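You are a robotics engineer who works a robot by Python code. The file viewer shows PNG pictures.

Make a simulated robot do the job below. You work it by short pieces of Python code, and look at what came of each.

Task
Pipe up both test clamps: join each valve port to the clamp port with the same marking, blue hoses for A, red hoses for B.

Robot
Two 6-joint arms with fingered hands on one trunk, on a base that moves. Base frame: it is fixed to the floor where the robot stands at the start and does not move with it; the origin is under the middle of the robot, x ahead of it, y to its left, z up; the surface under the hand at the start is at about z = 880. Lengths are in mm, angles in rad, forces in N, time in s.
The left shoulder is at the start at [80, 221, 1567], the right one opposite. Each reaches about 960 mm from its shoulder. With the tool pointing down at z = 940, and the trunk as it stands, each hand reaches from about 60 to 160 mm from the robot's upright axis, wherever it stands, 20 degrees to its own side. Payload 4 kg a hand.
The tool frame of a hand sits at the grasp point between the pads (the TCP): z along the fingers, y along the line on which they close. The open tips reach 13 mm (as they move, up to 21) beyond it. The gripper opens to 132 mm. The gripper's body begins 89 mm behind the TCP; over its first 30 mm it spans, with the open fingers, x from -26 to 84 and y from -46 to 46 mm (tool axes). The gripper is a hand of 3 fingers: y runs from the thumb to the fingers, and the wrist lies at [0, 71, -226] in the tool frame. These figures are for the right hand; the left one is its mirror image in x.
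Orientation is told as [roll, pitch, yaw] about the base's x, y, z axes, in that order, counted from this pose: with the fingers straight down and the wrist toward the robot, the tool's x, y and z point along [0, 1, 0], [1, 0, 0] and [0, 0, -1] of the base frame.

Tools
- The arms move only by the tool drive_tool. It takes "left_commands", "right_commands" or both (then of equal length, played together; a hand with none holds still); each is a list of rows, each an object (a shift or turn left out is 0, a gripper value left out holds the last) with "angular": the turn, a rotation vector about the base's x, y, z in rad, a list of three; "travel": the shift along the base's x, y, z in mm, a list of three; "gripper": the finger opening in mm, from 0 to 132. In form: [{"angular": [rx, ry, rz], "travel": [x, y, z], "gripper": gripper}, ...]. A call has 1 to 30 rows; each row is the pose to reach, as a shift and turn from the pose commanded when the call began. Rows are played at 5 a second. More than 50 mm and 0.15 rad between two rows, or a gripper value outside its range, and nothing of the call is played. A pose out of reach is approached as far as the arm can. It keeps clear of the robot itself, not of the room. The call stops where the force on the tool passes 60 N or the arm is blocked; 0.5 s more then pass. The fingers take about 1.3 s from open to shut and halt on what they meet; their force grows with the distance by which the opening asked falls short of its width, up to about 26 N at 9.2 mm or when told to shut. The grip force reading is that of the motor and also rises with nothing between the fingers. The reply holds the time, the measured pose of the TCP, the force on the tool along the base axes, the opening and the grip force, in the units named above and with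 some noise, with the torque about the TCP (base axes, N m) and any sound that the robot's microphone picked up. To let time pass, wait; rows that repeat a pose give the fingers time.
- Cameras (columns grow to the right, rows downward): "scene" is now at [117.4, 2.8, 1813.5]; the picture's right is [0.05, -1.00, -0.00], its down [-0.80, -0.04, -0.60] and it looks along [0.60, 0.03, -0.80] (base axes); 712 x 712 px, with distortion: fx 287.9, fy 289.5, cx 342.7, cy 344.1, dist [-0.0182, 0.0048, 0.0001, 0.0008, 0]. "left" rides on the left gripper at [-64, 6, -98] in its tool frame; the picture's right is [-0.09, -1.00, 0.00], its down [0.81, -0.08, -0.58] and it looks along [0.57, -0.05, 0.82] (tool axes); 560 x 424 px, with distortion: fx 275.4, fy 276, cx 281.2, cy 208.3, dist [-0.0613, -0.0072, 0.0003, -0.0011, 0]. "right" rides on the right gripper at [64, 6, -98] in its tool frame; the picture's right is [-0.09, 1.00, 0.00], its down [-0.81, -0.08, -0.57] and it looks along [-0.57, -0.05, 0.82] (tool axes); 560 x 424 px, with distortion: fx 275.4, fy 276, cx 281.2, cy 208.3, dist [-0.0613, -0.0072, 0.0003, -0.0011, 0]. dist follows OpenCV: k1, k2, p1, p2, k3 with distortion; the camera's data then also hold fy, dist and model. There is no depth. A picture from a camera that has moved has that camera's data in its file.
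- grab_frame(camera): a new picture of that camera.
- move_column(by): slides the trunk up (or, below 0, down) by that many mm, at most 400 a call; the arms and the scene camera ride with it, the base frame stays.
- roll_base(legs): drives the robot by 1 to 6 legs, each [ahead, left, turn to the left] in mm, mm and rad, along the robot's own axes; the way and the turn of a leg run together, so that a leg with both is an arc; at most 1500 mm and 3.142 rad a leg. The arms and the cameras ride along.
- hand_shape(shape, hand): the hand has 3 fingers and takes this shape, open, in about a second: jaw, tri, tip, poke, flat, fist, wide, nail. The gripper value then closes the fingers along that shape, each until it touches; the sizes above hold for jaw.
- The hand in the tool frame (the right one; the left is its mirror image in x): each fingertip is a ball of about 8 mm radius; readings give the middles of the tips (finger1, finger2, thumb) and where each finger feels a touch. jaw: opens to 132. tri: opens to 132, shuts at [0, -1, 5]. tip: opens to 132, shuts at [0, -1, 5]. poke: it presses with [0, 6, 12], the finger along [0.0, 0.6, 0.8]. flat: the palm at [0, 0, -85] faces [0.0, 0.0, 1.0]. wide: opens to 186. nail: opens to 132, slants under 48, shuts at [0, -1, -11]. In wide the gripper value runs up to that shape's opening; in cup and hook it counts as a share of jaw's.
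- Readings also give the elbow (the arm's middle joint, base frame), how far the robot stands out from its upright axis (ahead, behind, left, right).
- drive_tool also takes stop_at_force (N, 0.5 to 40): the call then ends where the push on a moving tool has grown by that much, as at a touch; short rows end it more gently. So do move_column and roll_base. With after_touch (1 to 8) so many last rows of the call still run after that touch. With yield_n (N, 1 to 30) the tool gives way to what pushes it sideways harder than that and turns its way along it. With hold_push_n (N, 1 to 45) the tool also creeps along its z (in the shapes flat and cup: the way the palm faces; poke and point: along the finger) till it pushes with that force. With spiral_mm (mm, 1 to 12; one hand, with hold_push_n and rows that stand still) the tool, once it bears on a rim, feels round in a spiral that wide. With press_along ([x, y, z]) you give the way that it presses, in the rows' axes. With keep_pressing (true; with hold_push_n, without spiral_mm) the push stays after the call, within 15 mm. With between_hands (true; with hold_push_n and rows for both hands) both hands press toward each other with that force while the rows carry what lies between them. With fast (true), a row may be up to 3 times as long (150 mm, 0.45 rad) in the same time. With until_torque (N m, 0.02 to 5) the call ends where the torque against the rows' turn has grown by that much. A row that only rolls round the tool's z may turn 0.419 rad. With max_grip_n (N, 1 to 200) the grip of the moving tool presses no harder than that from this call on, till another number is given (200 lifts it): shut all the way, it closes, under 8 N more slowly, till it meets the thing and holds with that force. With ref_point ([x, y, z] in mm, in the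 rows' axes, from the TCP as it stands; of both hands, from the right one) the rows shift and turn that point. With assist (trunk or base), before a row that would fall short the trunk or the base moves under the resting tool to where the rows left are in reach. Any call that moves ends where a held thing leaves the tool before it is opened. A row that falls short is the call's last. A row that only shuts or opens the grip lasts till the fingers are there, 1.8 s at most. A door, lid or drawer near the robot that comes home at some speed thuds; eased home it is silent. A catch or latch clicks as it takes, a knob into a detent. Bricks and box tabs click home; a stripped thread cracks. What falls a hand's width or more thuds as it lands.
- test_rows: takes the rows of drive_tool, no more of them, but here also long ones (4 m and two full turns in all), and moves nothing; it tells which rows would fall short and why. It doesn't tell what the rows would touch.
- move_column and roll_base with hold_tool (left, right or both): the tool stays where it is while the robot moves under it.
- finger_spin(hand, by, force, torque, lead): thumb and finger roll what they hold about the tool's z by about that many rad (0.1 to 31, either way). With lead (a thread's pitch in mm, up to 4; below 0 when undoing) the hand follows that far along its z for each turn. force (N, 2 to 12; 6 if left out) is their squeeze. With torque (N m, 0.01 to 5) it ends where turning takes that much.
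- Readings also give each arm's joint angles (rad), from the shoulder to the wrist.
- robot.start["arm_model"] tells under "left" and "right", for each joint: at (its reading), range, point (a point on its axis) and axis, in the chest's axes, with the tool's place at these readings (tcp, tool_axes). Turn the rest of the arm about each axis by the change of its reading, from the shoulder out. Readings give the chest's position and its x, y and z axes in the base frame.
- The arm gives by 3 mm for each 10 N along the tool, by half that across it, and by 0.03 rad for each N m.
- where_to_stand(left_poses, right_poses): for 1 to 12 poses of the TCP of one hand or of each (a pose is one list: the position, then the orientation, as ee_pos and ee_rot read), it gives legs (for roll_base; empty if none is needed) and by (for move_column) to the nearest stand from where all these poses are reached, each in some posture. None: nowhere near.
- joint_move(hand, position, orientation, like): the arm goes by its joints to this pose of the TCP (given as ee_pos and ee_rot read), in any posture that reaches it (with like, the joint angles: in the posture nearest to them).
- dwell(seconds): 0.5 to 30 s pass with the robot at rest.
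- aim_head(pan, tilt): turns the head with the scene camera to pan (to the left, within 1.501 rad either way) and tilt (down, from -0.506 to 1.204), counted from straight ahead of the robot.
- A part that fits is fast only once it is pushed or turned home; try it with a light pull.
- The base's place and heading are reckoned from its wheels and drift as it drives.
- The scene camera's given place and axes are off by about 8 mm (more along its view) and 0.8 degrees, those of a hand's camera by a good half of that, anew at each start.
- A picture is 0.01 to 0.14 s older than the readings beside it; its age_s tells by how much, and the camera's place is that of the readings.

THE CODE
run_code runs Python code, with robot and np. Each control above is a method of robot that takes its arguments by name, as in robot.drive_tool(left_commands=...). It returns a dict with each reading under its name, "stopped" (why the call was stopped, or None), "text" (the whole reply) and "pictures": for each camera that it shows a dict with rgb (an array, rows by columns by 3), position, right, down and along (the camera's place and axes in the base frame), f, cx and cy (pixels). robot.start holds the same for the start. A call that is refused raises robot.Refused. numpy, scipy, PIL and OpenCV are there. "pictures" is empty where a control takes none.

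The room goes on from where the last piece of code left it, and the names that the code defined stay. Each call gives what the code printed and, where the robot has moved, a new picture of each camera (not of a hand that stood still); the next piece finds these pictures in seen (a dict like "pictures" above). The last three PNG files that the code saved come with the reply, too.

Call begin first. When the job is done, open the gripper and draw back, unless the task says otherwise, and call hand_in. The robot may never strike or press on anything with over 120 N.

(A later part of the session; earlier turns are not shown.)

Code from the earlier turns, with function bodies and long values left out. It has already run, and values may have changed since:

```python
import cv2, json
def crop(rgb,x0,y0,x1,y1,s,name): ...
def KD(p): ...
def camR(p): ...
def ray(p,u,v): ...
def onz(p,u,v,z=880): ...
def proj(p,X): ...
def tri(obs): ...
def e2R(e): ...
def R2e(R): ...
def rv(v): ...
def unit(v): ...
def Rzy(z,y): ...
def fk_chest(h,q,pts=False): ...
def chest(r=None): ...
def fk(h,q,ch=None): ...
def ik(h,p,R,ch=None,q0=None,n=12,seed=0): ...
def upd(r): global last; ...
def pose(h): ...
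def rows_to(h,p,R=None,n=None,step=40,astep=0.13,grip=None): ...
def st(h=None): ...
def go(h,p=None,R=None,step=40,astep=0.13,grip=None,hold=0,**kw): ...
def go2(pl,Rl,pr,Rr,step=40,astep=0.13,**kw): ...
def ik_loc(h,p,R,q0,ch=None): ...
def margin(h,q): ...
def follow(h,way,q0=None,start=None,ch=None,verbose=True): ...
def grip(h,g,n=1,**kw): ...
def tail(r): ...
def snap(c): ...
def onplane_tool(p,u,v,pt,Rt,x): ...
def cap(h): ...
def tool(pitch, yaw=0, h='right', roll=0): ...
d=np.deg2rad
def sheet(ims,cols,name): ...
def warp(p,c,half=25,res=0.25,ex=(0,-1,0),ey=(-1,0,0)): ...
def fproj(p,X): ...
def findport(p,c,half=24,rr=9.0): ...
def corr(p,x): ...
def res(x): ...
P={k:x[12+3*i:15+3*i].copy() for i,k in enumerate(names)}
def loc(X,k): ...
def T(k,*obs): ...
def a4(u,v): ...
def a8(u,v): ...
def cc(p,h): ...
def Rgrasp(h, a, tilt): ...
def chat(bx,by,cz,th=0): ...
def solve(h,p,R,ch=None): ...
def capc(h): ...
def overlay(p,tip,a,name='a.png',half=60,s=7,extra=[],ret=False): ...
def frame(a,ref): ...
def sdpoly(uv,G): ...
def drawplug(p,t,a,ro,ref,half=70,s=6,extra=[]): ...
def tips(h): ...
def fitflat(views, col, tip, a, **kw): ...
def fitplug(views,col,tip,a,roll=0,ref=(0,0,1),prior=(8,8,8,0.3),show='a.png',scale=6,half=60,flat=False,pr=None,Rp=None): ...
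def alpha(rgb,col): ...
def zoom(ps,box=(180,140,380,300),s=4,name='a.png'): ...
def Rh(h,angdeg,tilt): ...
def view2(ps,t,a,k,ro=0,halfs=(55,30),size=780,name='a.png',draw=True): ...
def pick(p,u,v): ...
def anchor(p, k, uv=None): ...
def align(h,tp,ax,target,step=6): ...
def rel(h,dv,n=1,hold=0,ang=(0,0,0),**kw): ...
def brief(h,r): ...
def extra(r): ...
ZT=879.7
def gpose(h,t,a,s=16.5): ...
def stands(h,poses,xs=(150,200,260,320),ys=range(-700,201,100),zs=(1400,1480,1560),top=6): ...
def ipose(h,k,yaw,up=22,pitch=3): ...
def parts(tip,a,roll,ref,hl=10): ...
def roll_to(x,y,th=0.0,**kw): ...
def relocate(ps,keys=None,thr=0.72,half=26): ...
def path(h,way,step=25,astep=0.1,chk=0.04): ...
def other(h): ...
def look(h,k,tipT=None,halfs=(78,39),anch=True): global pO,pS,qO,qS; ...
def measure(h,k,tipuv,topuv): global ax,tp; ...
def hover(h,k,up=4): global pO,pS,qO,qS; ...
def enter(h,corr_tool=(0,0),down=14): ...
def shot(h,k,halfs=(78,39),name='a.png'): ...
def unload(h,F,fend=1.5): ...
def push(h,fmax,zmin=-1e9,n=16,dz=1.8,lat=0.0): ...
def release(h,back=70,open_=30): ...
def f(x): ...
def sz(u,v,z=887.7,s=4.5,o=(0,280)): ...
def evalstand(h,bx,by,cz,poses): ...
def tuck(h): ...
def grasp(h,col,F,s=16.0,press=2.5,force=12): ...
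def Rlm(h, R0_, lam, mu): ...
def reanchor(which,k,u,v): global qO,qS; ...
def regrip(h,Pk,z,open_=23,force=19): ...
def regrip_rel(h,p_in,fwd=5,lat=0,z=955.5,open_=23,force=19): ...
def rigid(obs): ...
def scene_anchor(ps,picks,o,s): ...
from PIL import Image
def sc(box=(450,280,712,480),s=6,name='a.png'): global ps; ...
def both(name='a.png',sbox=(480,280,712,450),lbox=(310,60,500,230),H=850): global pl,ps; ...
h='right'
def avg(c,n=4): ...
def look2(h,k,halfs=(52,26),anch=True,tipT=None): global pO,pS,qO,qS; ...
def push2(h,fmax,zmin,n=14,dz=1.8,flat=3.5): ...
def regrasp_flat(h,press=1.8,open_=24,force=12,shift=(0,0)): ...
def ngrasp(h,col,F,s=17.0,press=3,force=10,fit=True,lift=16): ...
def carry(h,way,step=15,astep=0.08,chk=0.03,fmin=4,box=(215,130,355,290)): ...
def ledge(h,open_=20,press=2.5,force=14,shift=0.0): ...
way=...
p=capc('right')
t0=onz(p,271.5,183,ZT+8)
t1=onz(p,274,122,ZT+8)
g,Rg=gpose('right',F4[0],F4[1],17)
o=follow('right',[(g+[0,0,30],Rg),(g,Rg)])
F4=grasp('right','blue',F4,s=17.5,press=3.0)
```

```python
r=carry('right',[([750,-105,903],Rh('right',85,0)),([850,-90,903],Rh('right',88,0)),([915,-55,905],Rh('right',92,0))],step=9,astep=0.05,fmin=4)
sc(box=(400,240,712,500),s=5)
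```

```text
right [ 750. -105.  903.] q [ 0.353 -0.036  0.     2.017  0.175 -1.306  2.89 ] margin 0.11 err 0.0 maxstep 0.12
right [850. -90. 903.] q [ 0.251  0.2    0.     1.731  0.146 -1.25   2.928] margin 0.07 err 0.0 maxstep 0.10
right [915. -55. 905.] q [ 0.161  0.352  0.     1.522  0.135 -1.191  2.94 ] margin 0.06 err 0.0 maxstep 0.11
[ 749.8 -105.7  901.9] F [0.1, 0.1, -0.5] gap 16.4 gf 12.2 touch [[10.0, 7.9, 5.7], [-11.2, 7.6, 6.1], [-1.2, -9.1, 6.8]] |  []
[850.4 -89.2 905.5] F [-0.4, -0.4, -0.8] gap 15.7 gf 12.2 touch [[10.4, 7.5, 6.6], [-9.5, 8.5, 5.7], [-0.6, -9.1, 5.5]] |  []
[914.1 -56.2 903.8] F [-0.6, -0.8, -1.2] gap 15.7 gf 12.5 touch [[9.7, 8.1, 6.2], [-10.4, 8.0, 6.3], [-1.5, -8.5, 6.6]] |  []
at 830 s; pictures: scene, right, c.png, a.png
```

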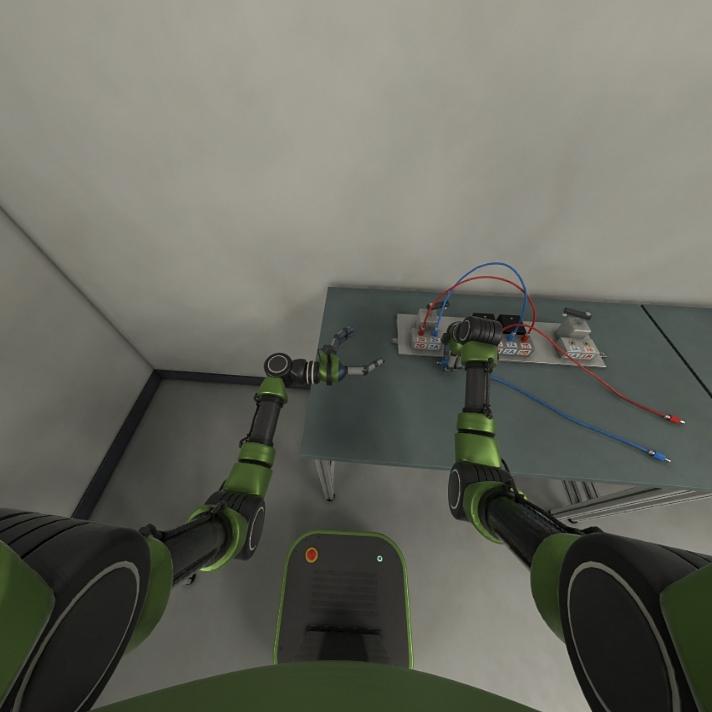

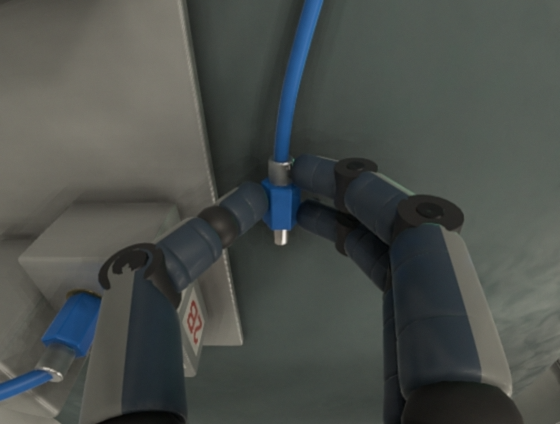

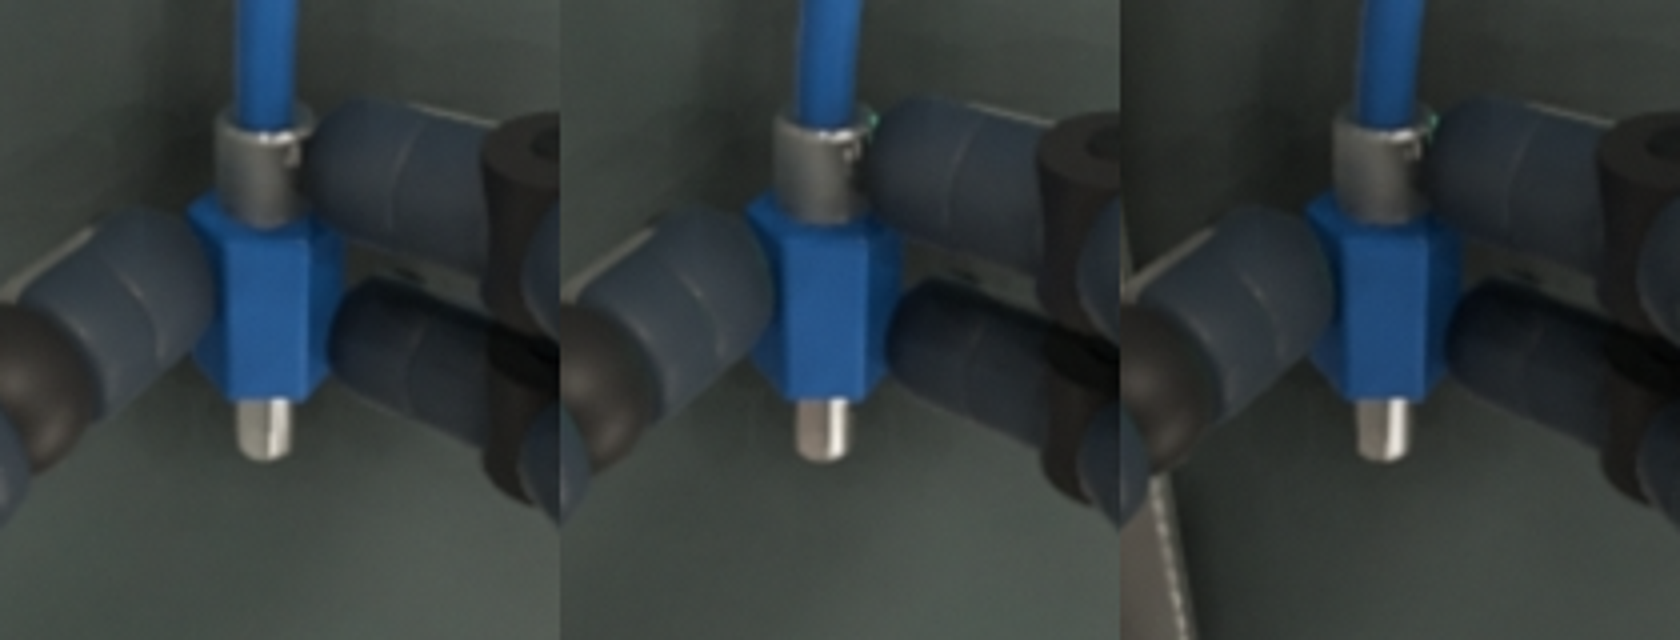

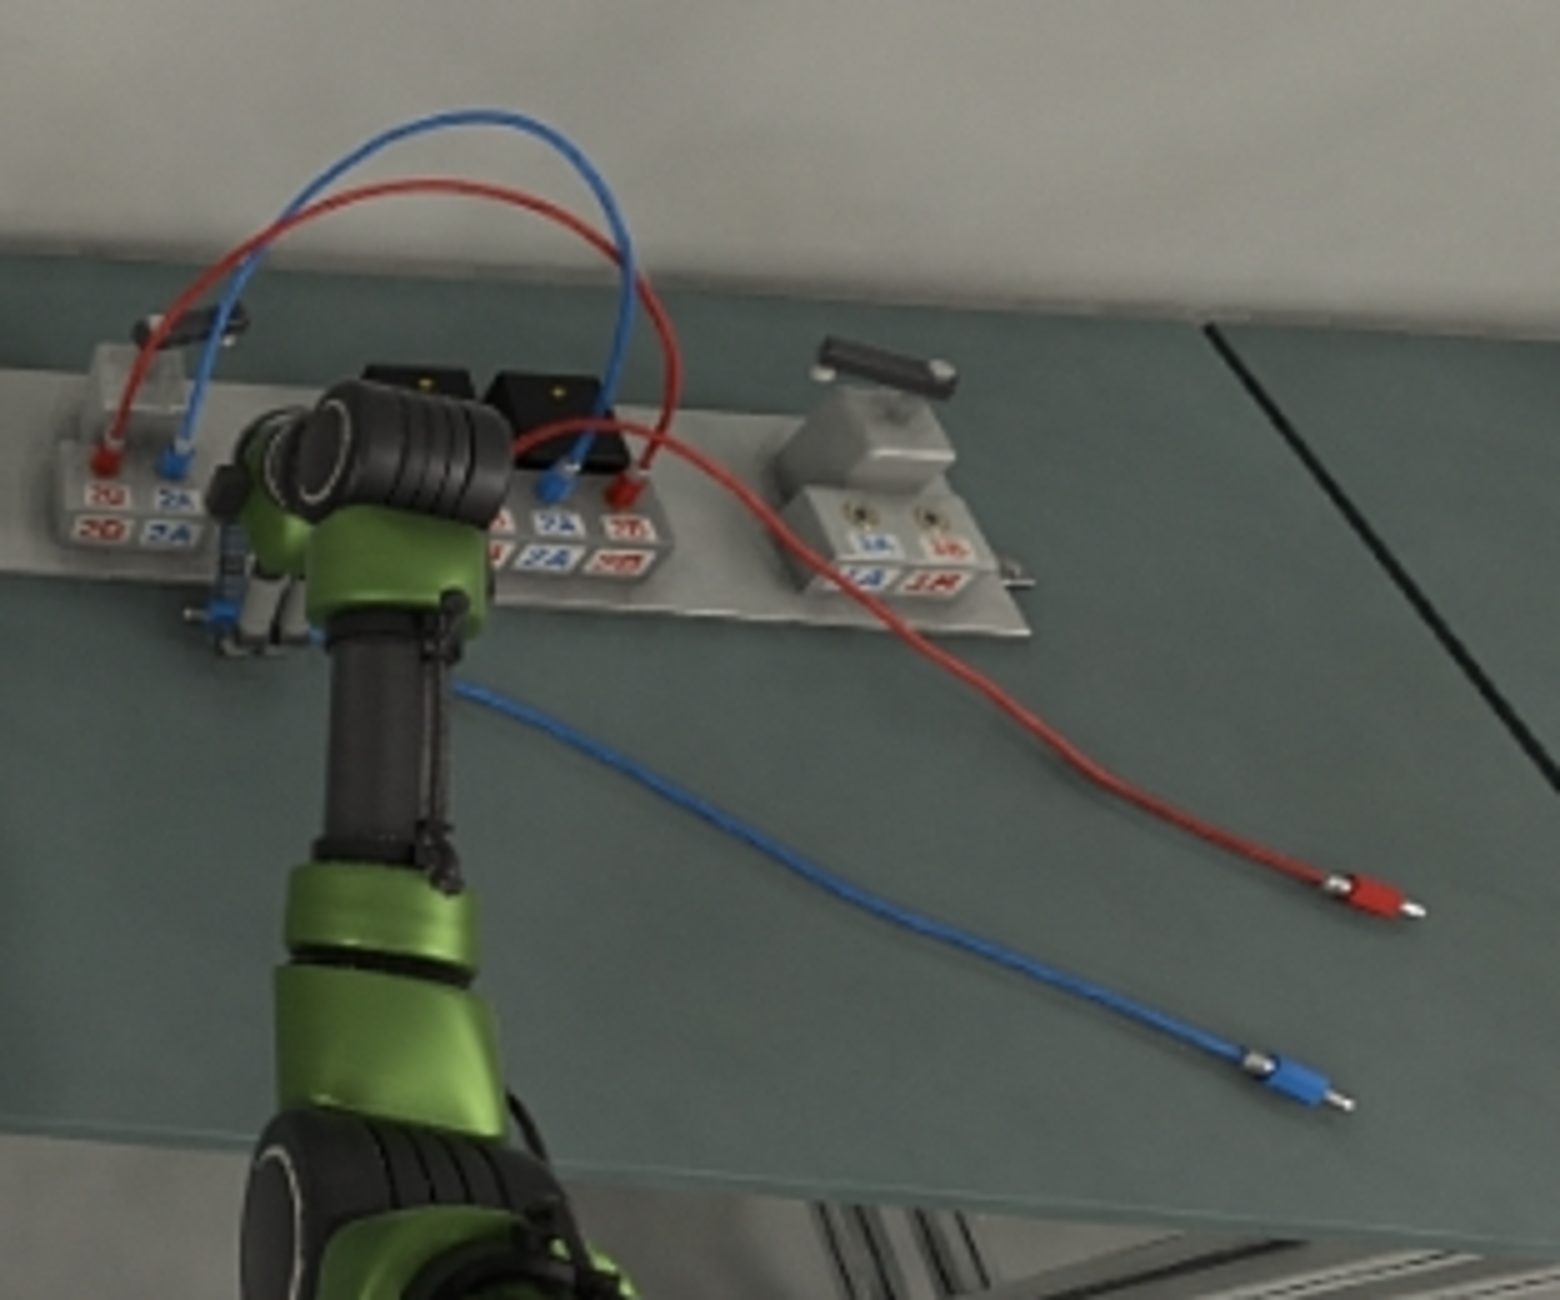

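```python
Re=Rlm('right',Rh('right',87,0),12,0)
r=carry('right',[([925,-90,912],Rlm('right',Rh('right',89,0),6,0)),([955,-108,912],Re),([947.5,-108,909],Re)],step=8,astep=0.05,fmin=4)
p=capc('right')
im=np.array(Image.fromarray(p['rgb']).resize((1680,1272),Image.BICUBIC))
edge_=fproj(p,np.array([[944.4+(y+146)*0.04,y,887.6] for y in range(-220,0,20)]))
cv2.polylines(im,[((edge_+0.5)*3).astype(np.int32)],False,(0,255,0),1); Image.fromarray(im[200:1100,400:1300]).save('a.png')
```

```text
right [925. -90. 912.] q [ 0.227  0.333  0.     1.55   0.17  -1.098  2.917] margin 0.09 err 0.0 maxstep 0.10
right [ 955. -108.  912.] q [ 0.25   0.357  0.     1.481  0.192 -0.95   2.906] margin 0.10 err 0.0 maxstep 0.15
right [ 947.5 -108.   909. ] q [ 0.254  0.336  0.     1.504  0.195 -0.952  2.902] margin 0.10 err 0.0 maxstep 0.02
[926.3 -88.2 913.3] F [-0.8, 0.1, -0.3] gap 15.2 gf 12.4 touch [[10.1, 7.3, 6.8], [-10.8, 7.2, 6.1], [-1.2, -8.8, 6.4]] |  []
[ 954.5 -109.   910.3] F [-0.1, 1.2, -0.4] gap 15.2 gf 12.2 touch [[10.4, 6.7, 6.0], [-10.5, 7.9, 5.6], [-1.2, -8.5, 5.5]] |  []
[ 947.6 -108.8  911. ] F [0.3, -0.4, 0.2] gap 15.2 gf 11.6 touch [[9.4, 6.5, 5.7], [-10.7, 8.3, 5.8], [-0.2, -9.3, 5.4]] |  []
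at 834 s; pictures: scene, right, c.png, a.png
```

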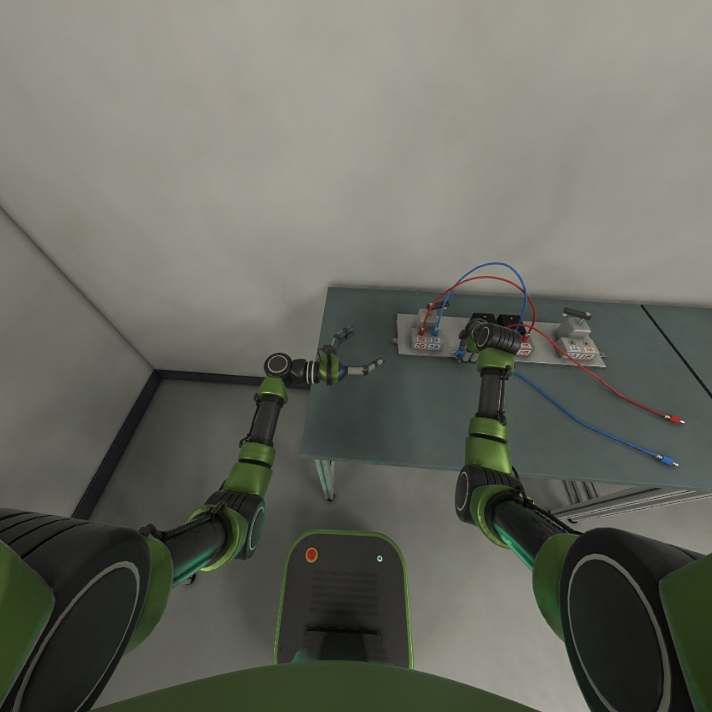

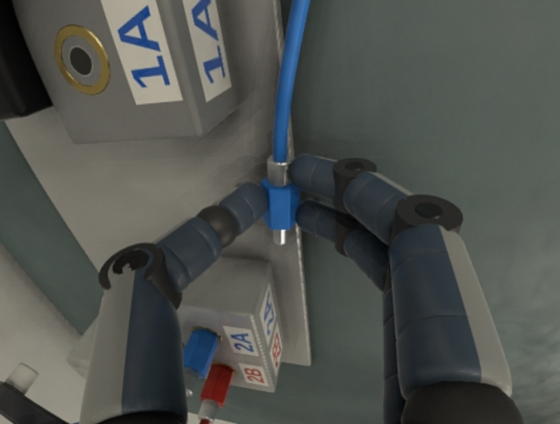

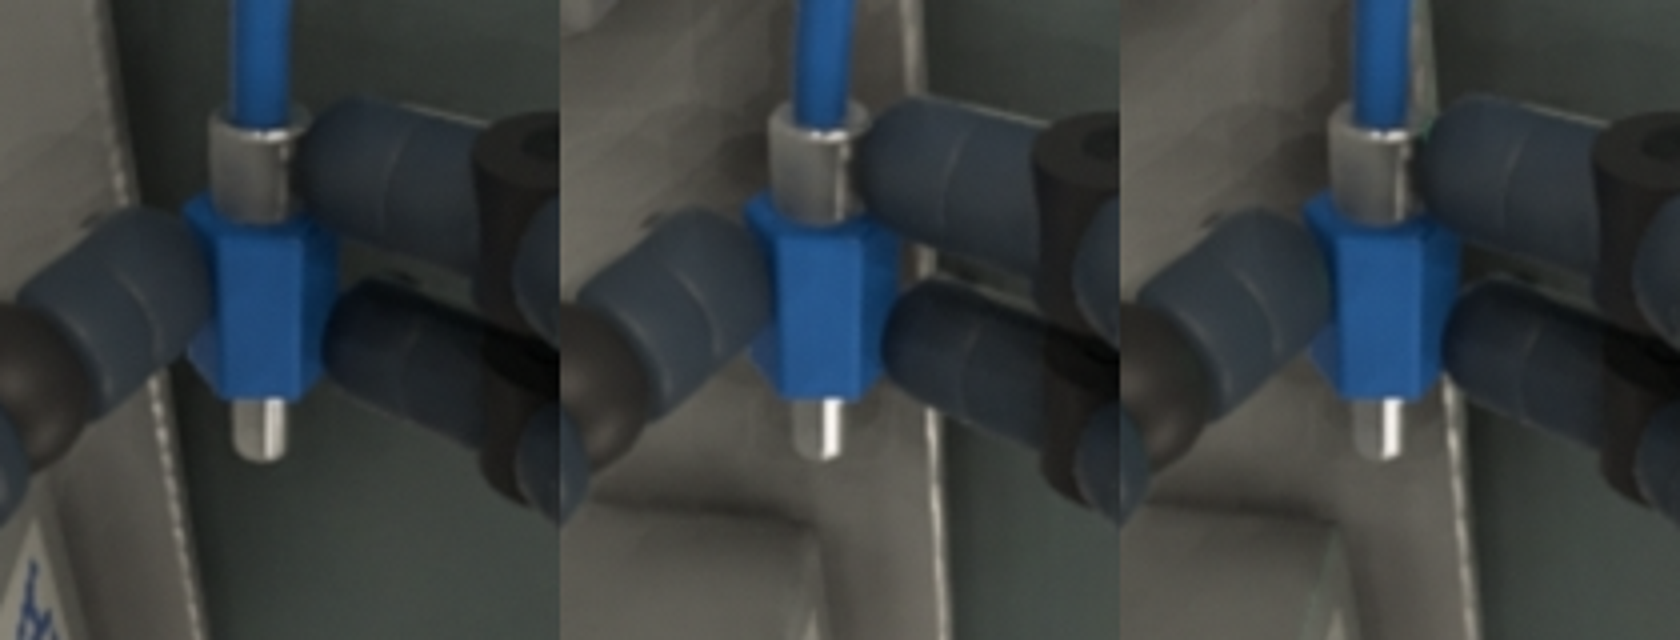

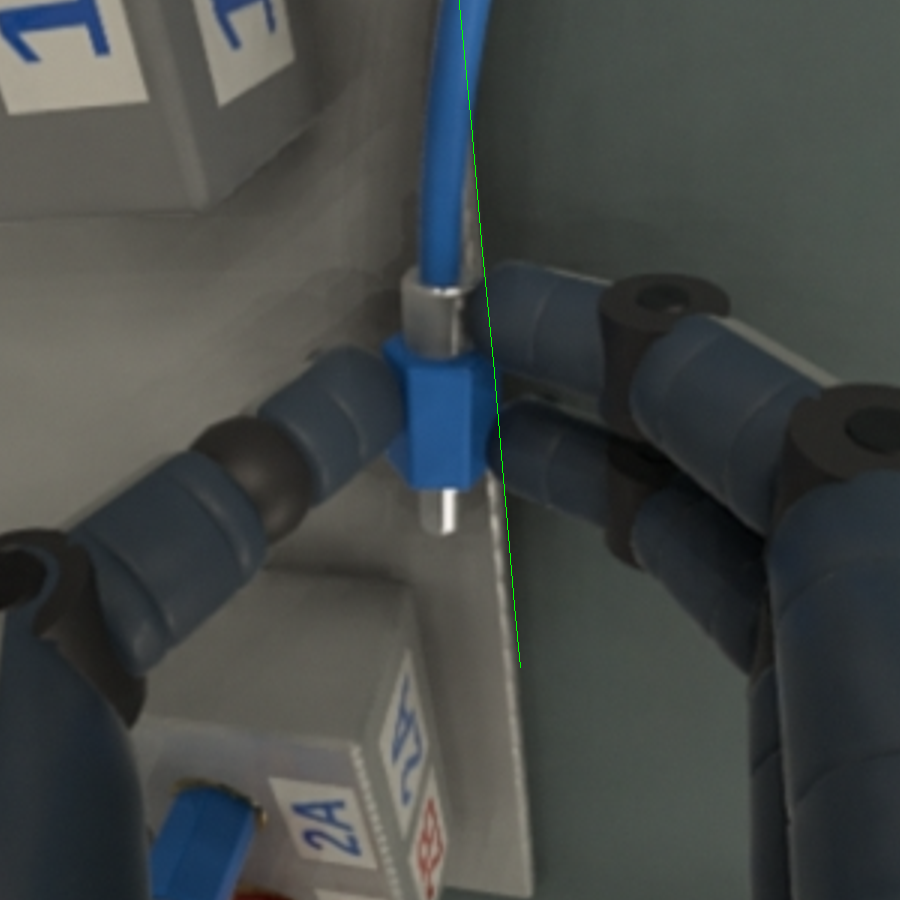

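```python
ledge('right',open_=20)
```

```text
[ 948.8 -108.3  903.6] F [0.2, 1.1, 1.0] gap 15.7 gf 11.7 touch [[10.0, 7.3, 6.1], [-10.2, 6.6, 6.6], [-0.9, -8.3, 6.3]] | stopped in row 11 (right hand): the force on the tool changed by as mu []
[ 948.5 -108.1  903.5] F [0.27, 0.48, 0.58] gap 18.2 gf 0.0 touch None |  []
[ 948.2 -108.4  898. ] F [0.07, 0.17, 0.41] gap 20.6 gf 0.1 touch [None, None, [-2.2, -9.6, 4.0]] |  []
[[11.7, 14.2, 4.7], [-12.7, 15.5, 3.9], [-0.4, -18.0, 3.4]]
[ 948.1 -108.4  898.3] F [0.09, 0.06, 1.88] gap 12.8 gf 14.2 touch [[11.3, 2.5, 2.5], [-11.0, 3.8, 4.2], [-1.3, -11.6, 5.6]] |  []
[[12.0, 9.8, 4.8], [-12.1, 9.7, 3.4], [-0.4, -18.0, 3.4]]
at 841 s; pictures: scene, right, a.png
```

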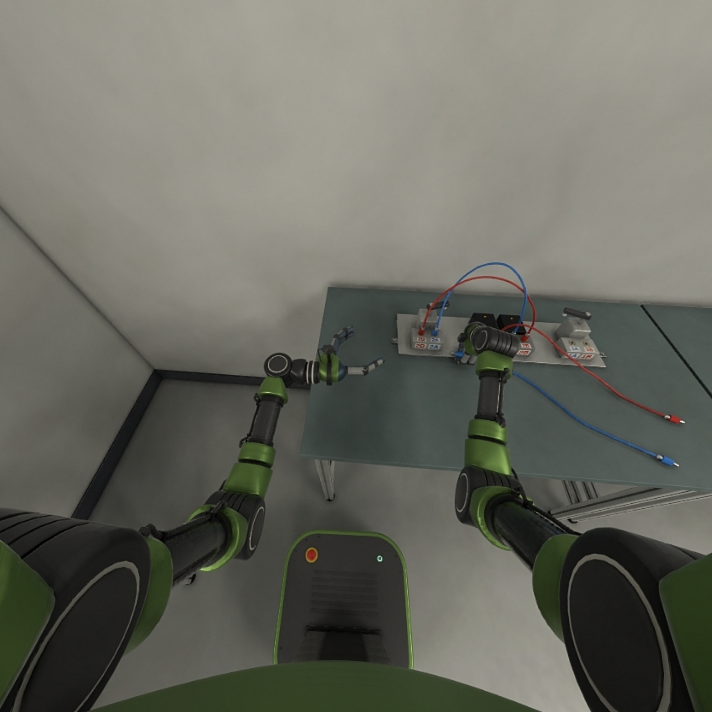

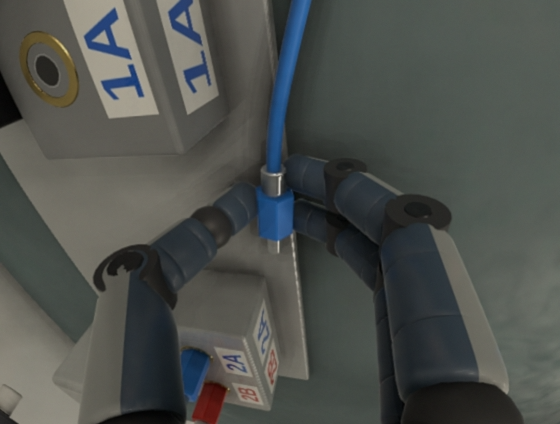

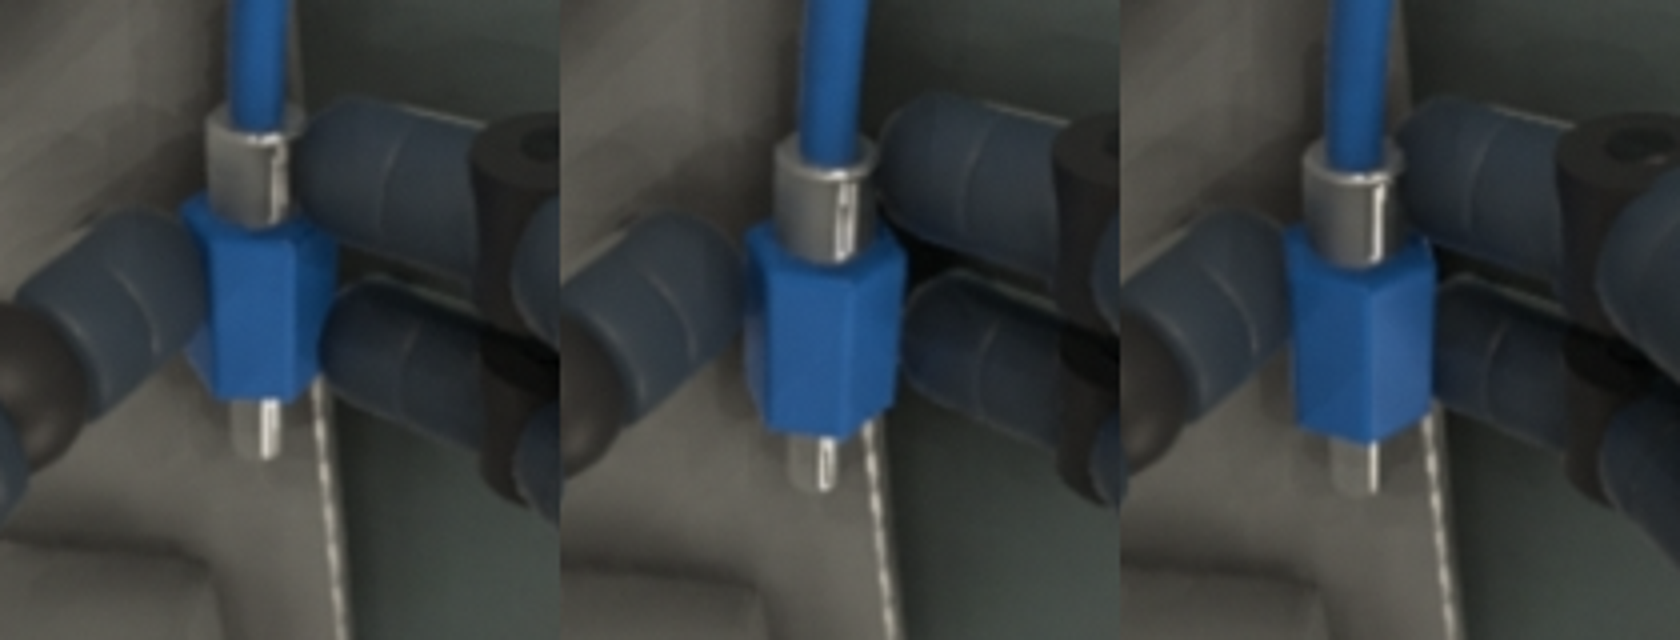

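```python
r=rel(h,[0,0,13],n=3); brief(h,r); REF=snap(h)
Rf=Rh('right',85,0); Rf2=Rh('right',78,0); Rf3=Rh('right',74,0)
way=[([925,-110,940],Rlm('right',Rf,30,5)),([918,-125,970],Rlm('right',Rf2,52,25)),([922,-145,990],Rlm('right',Rf3,70,55)),([938,-160,995],tool(d(5),d(-20),'right'))]
r=carry('right',way,step=12,astep=0.07,fmin=8)
sc(box=(400,240,712,500),s=5)
```

```text
[ 947.5 -107.1  910.7] F [0.5, -0.5, 0.0] gap 12.2 gf 13.8 touch [[12.2, 3.9, 1.7], [-11.0, 4.0, 4.1], [-2.0, -11.1, 4.8]] |  []
right [ 925. -110.  940.] q [ 0.299  0.124  0.     1.749  0.399 -0.706  2.689] margin 0.15 err 0.0 maxstep 0.09
right [ 918. -125.  970.] q [ 0.361 -0.014  0.     1.788  1.127 -0.476  1.717] margin 0.48 err 0.0 maxstep 0.32
right [ 922. -145.  990.] q [ 0.443 -0.013  0.     1.702  1.563 -0.718  0.771] margin 0.79 err 0.0 maxstep 0.28
right [ 938. -160.  995.] q [ 0.454  0.033  0.     1.607  1.411 -0.816  0.217] margin 0.88 err 0.0 maxstep 0.11
[ 924.8 -110.4  938.9] F [0.0, -0.7, 0.2] gap 12.2 gf 14.0 touch [[11.9, 4.2, 1.9], [-10.7, 3.4, 4.0], [-1.0, -11.7, 4.7]] |  []
[ 918.3 -126.4  969.6] F [0.2, 0.7, -0.8] gap 12.3 gf 14.0 touch [[11.6, 3.0, 1.8], [-10.8, 3.8, 4.0], [-1.0, -11.3, 4.7]] |  []
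[ 921.8 -145.3  991. ] F [-0.5, -0.7, -1.3] gap 12.3 gf 14.1 touch [[12.5, 2.8, 2.0], [-11.6, 3.9, 3.8], [-1.3, -11.0, 4.6]] |  []
[ 939.2 -159.2  994. ] F [-0.1, -0.8, 0.7] gap 12.2 gf 13.6 touch [[12.2, 3.6, 2.0], [-11.7, 3.4, 4.1], [-0.4, -10.6, 5.0]] |  []
at 850 s; pictures: scene, right, c.png, a.png
```

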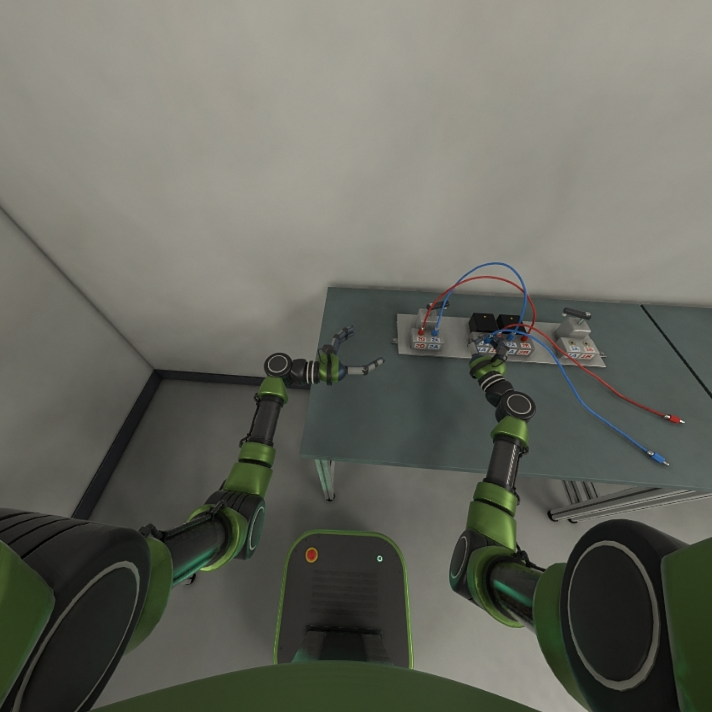

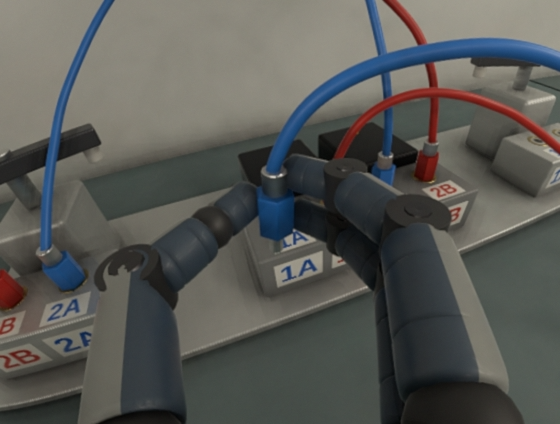

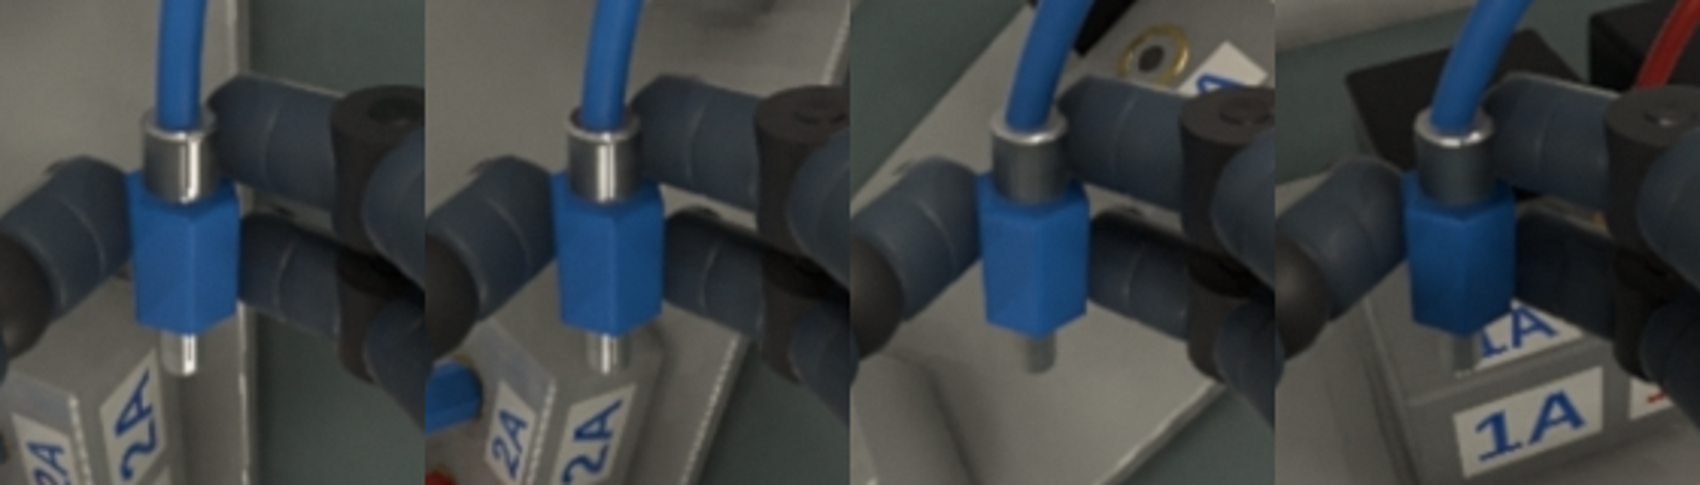

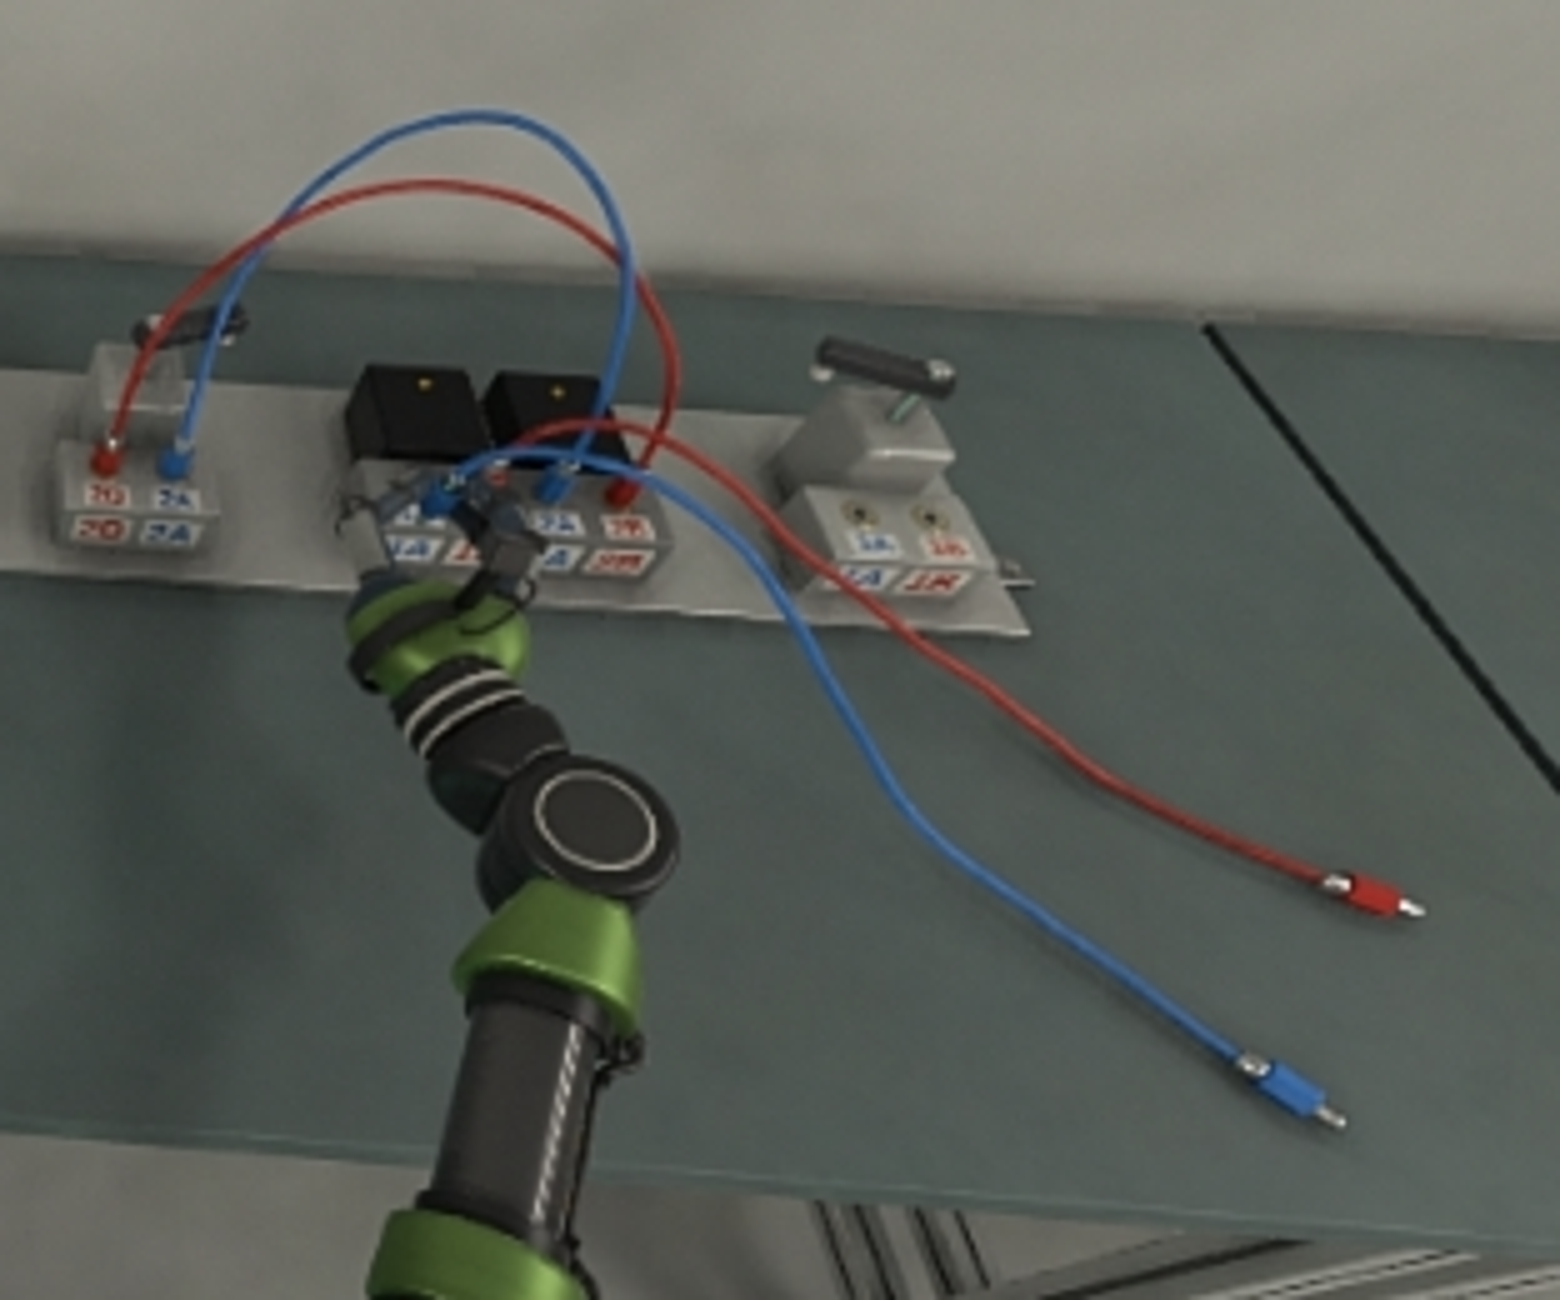

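```python
r=path('left',[([925,105,1000],tool(d(-8),d(-55),'left'))],step=30,astep=0.12)
for k in P: P[k]=P[k]+[1.7,-0.3,0]
Rg=rv(unit(tool(0,d(-20),'right')[:,2])*d(-4))@tool(d(3),d(-20),'right'); tT=np.array([-32,-6.5,2.5])
g=P['v1A']+[0,0,15]-Rg@tT
r=carry('right',[(g+[-18,0,5],Rg),(g,Rg)],step=8,astep=0.05,fmin=8)
look2('right','v1A',halfs=(78,39),tipT=tT+[3,0,0])
```

```text
left [ 925.  105. 1000.] q [-0.263  0.457  0.     0.886  1.715 -1.429 -0.336] margin 0.55 err 0.0 maxstep 0.24
[ 926.8  104.9 1000. ] F [0.3, 0.3, 0.1] gap 111.0 gf 0.0 touch None |  []
right [ 979.643 -179.939  980.49 ] q [ 0.451  0.161  0.     1.401  1.459 -0.8    0.053] margin 1.16 err 0.0 maxstep 0.23
right [ 997.643 -179.939  975.49 ] q [ 0.434  0.21   0.     1.323  1.487 -0.78   0.013] margin 1.23 err 0.0 maxstep 0.08
[ 979.8 -180.3  981. ] F [-0.4, 0.2, -0.3] gap 12.5 gf 13.8 touch [[11.8, 2.7, 1.9], [-10.9, 4.0, 4.0], [0.7, -11.0, 3.7]] |  []
[ 998.3 -179.   975.5] F [0.5, 0.5, -0.2] gap 12.5 gf 14.2 touch [[11.1, 2.8, 2.1], [-11.0, 4.2, 3.7], [0.0, -10.5, 4.0]] |  []
port 0.94 [-1.  -0.5  0. ]
port 0.5 [ 4.25 -8.    0.  ]
at 856 s; pictures: scene, right, left, c.png, b.png, a.png
```

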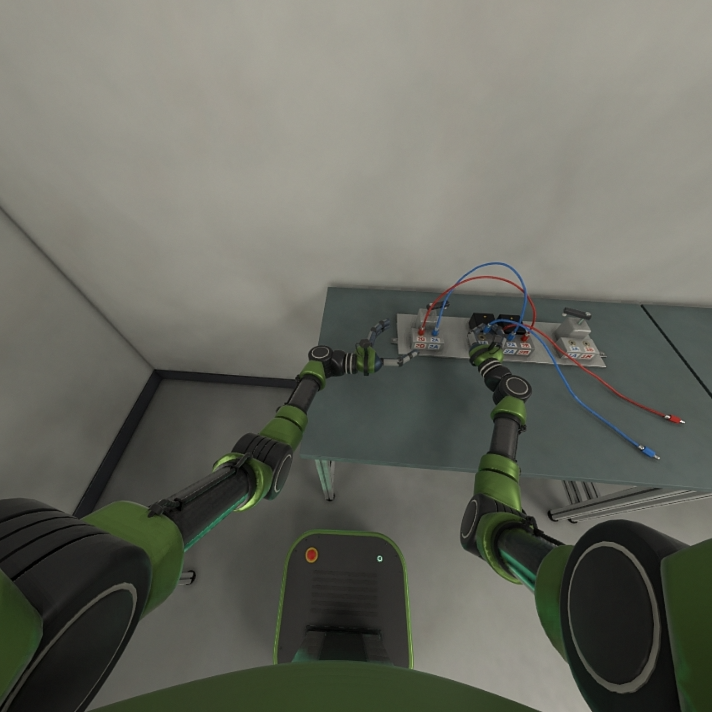

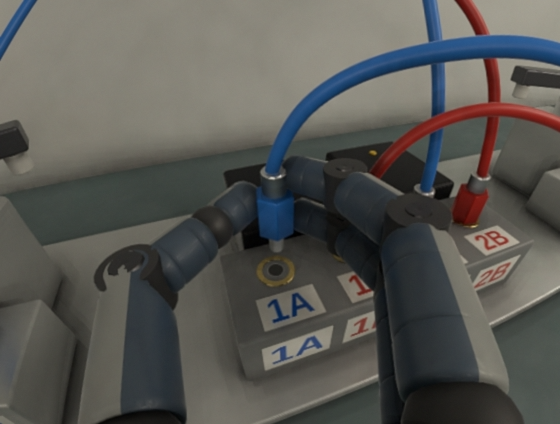

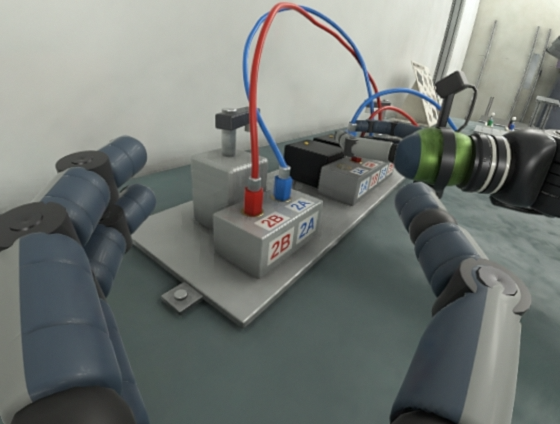

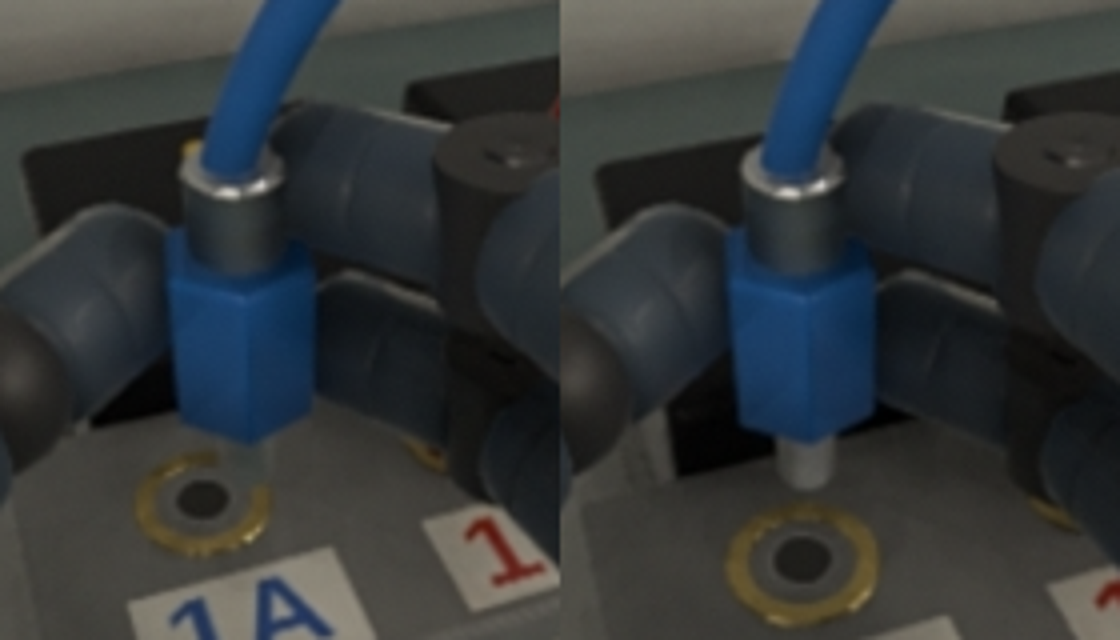

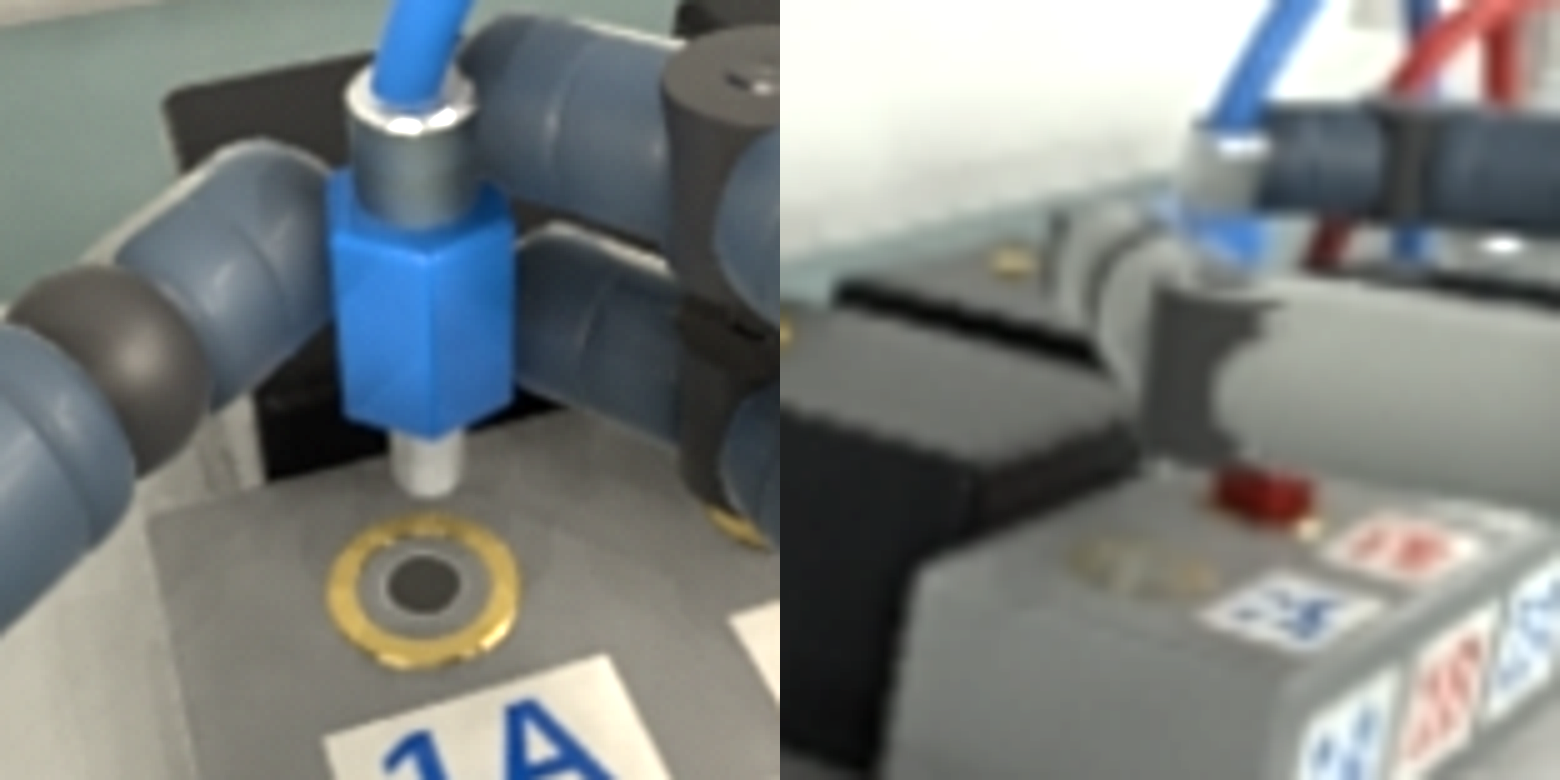

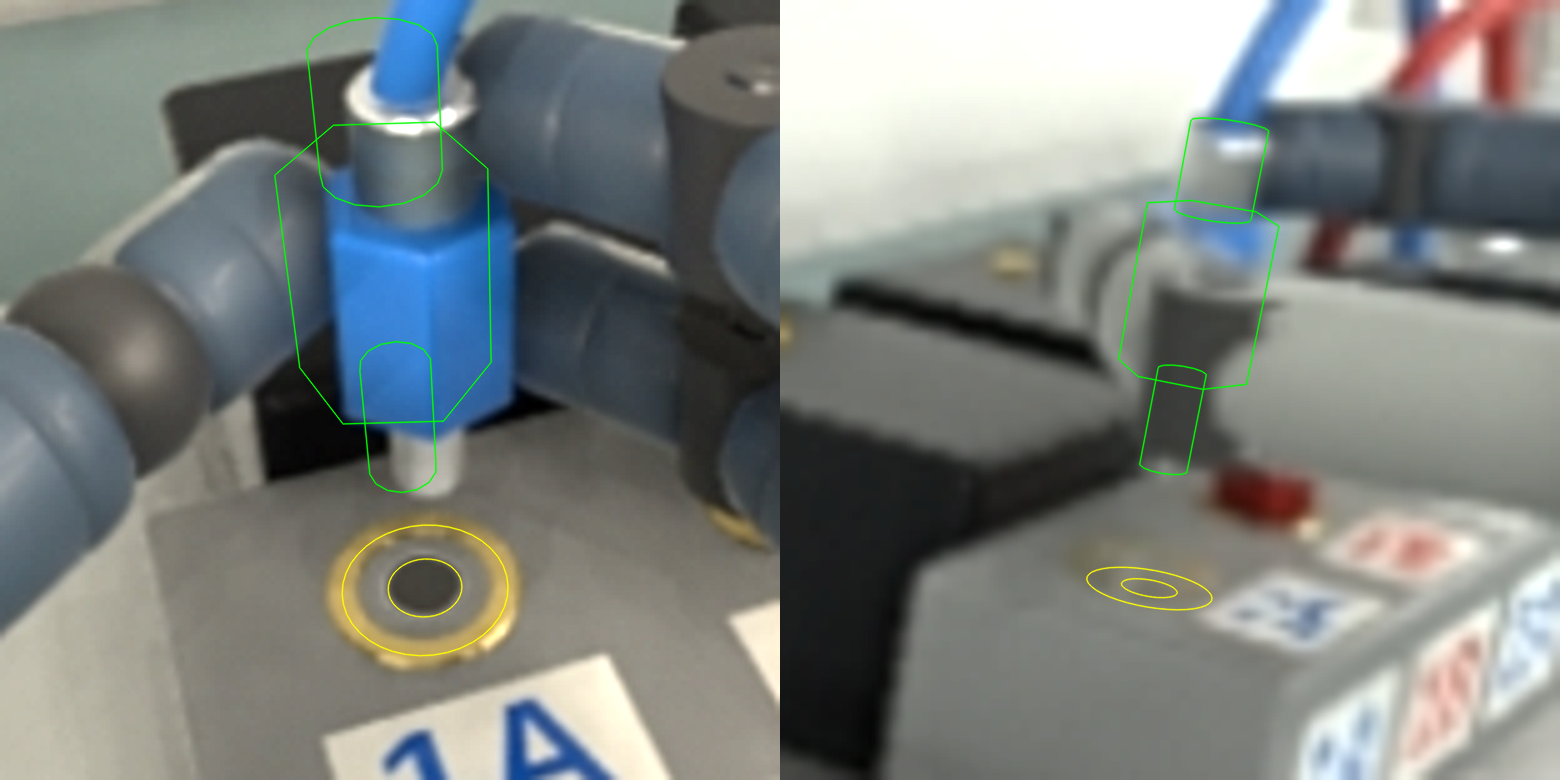

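```python
reanchor('S','v1A',1140,568)
measure('right','v1A',[(428,476),(1160,468)],[(410,97),(1227,137)])
fb,e=tri([pick(qO,410,97),pick(qS,1227,137)]); o,dd=ray(*pick(qO,428,476))
ts=np.linspace(100,190,901); X=o+ts[:,None]*dd; i=np.where(np.abs(np.linalg.norm(X-fb,axis=1)-45.7)<0.05)[0]
pt,Rt=pose(h); print([(Rt.T@(X[j]-pt)).round(1) for j in i], 'top',Rt.T@(fb-pt))
```

```text
tip-port [ 0.963 -1.597 14.787] [0.6, 0.6] len 45.8 [0.1, 0.1] axis [ 0.021 -0.004 -1.   ] tool [-32.238  -4.073   3.6  ] [-0.995 -0.073  0.073]
[array([-32. ,  -4.3,   4.2])] top [13.357 -0.748  0.248]
at 856 s; pictures: none, as the robot has not moved
```

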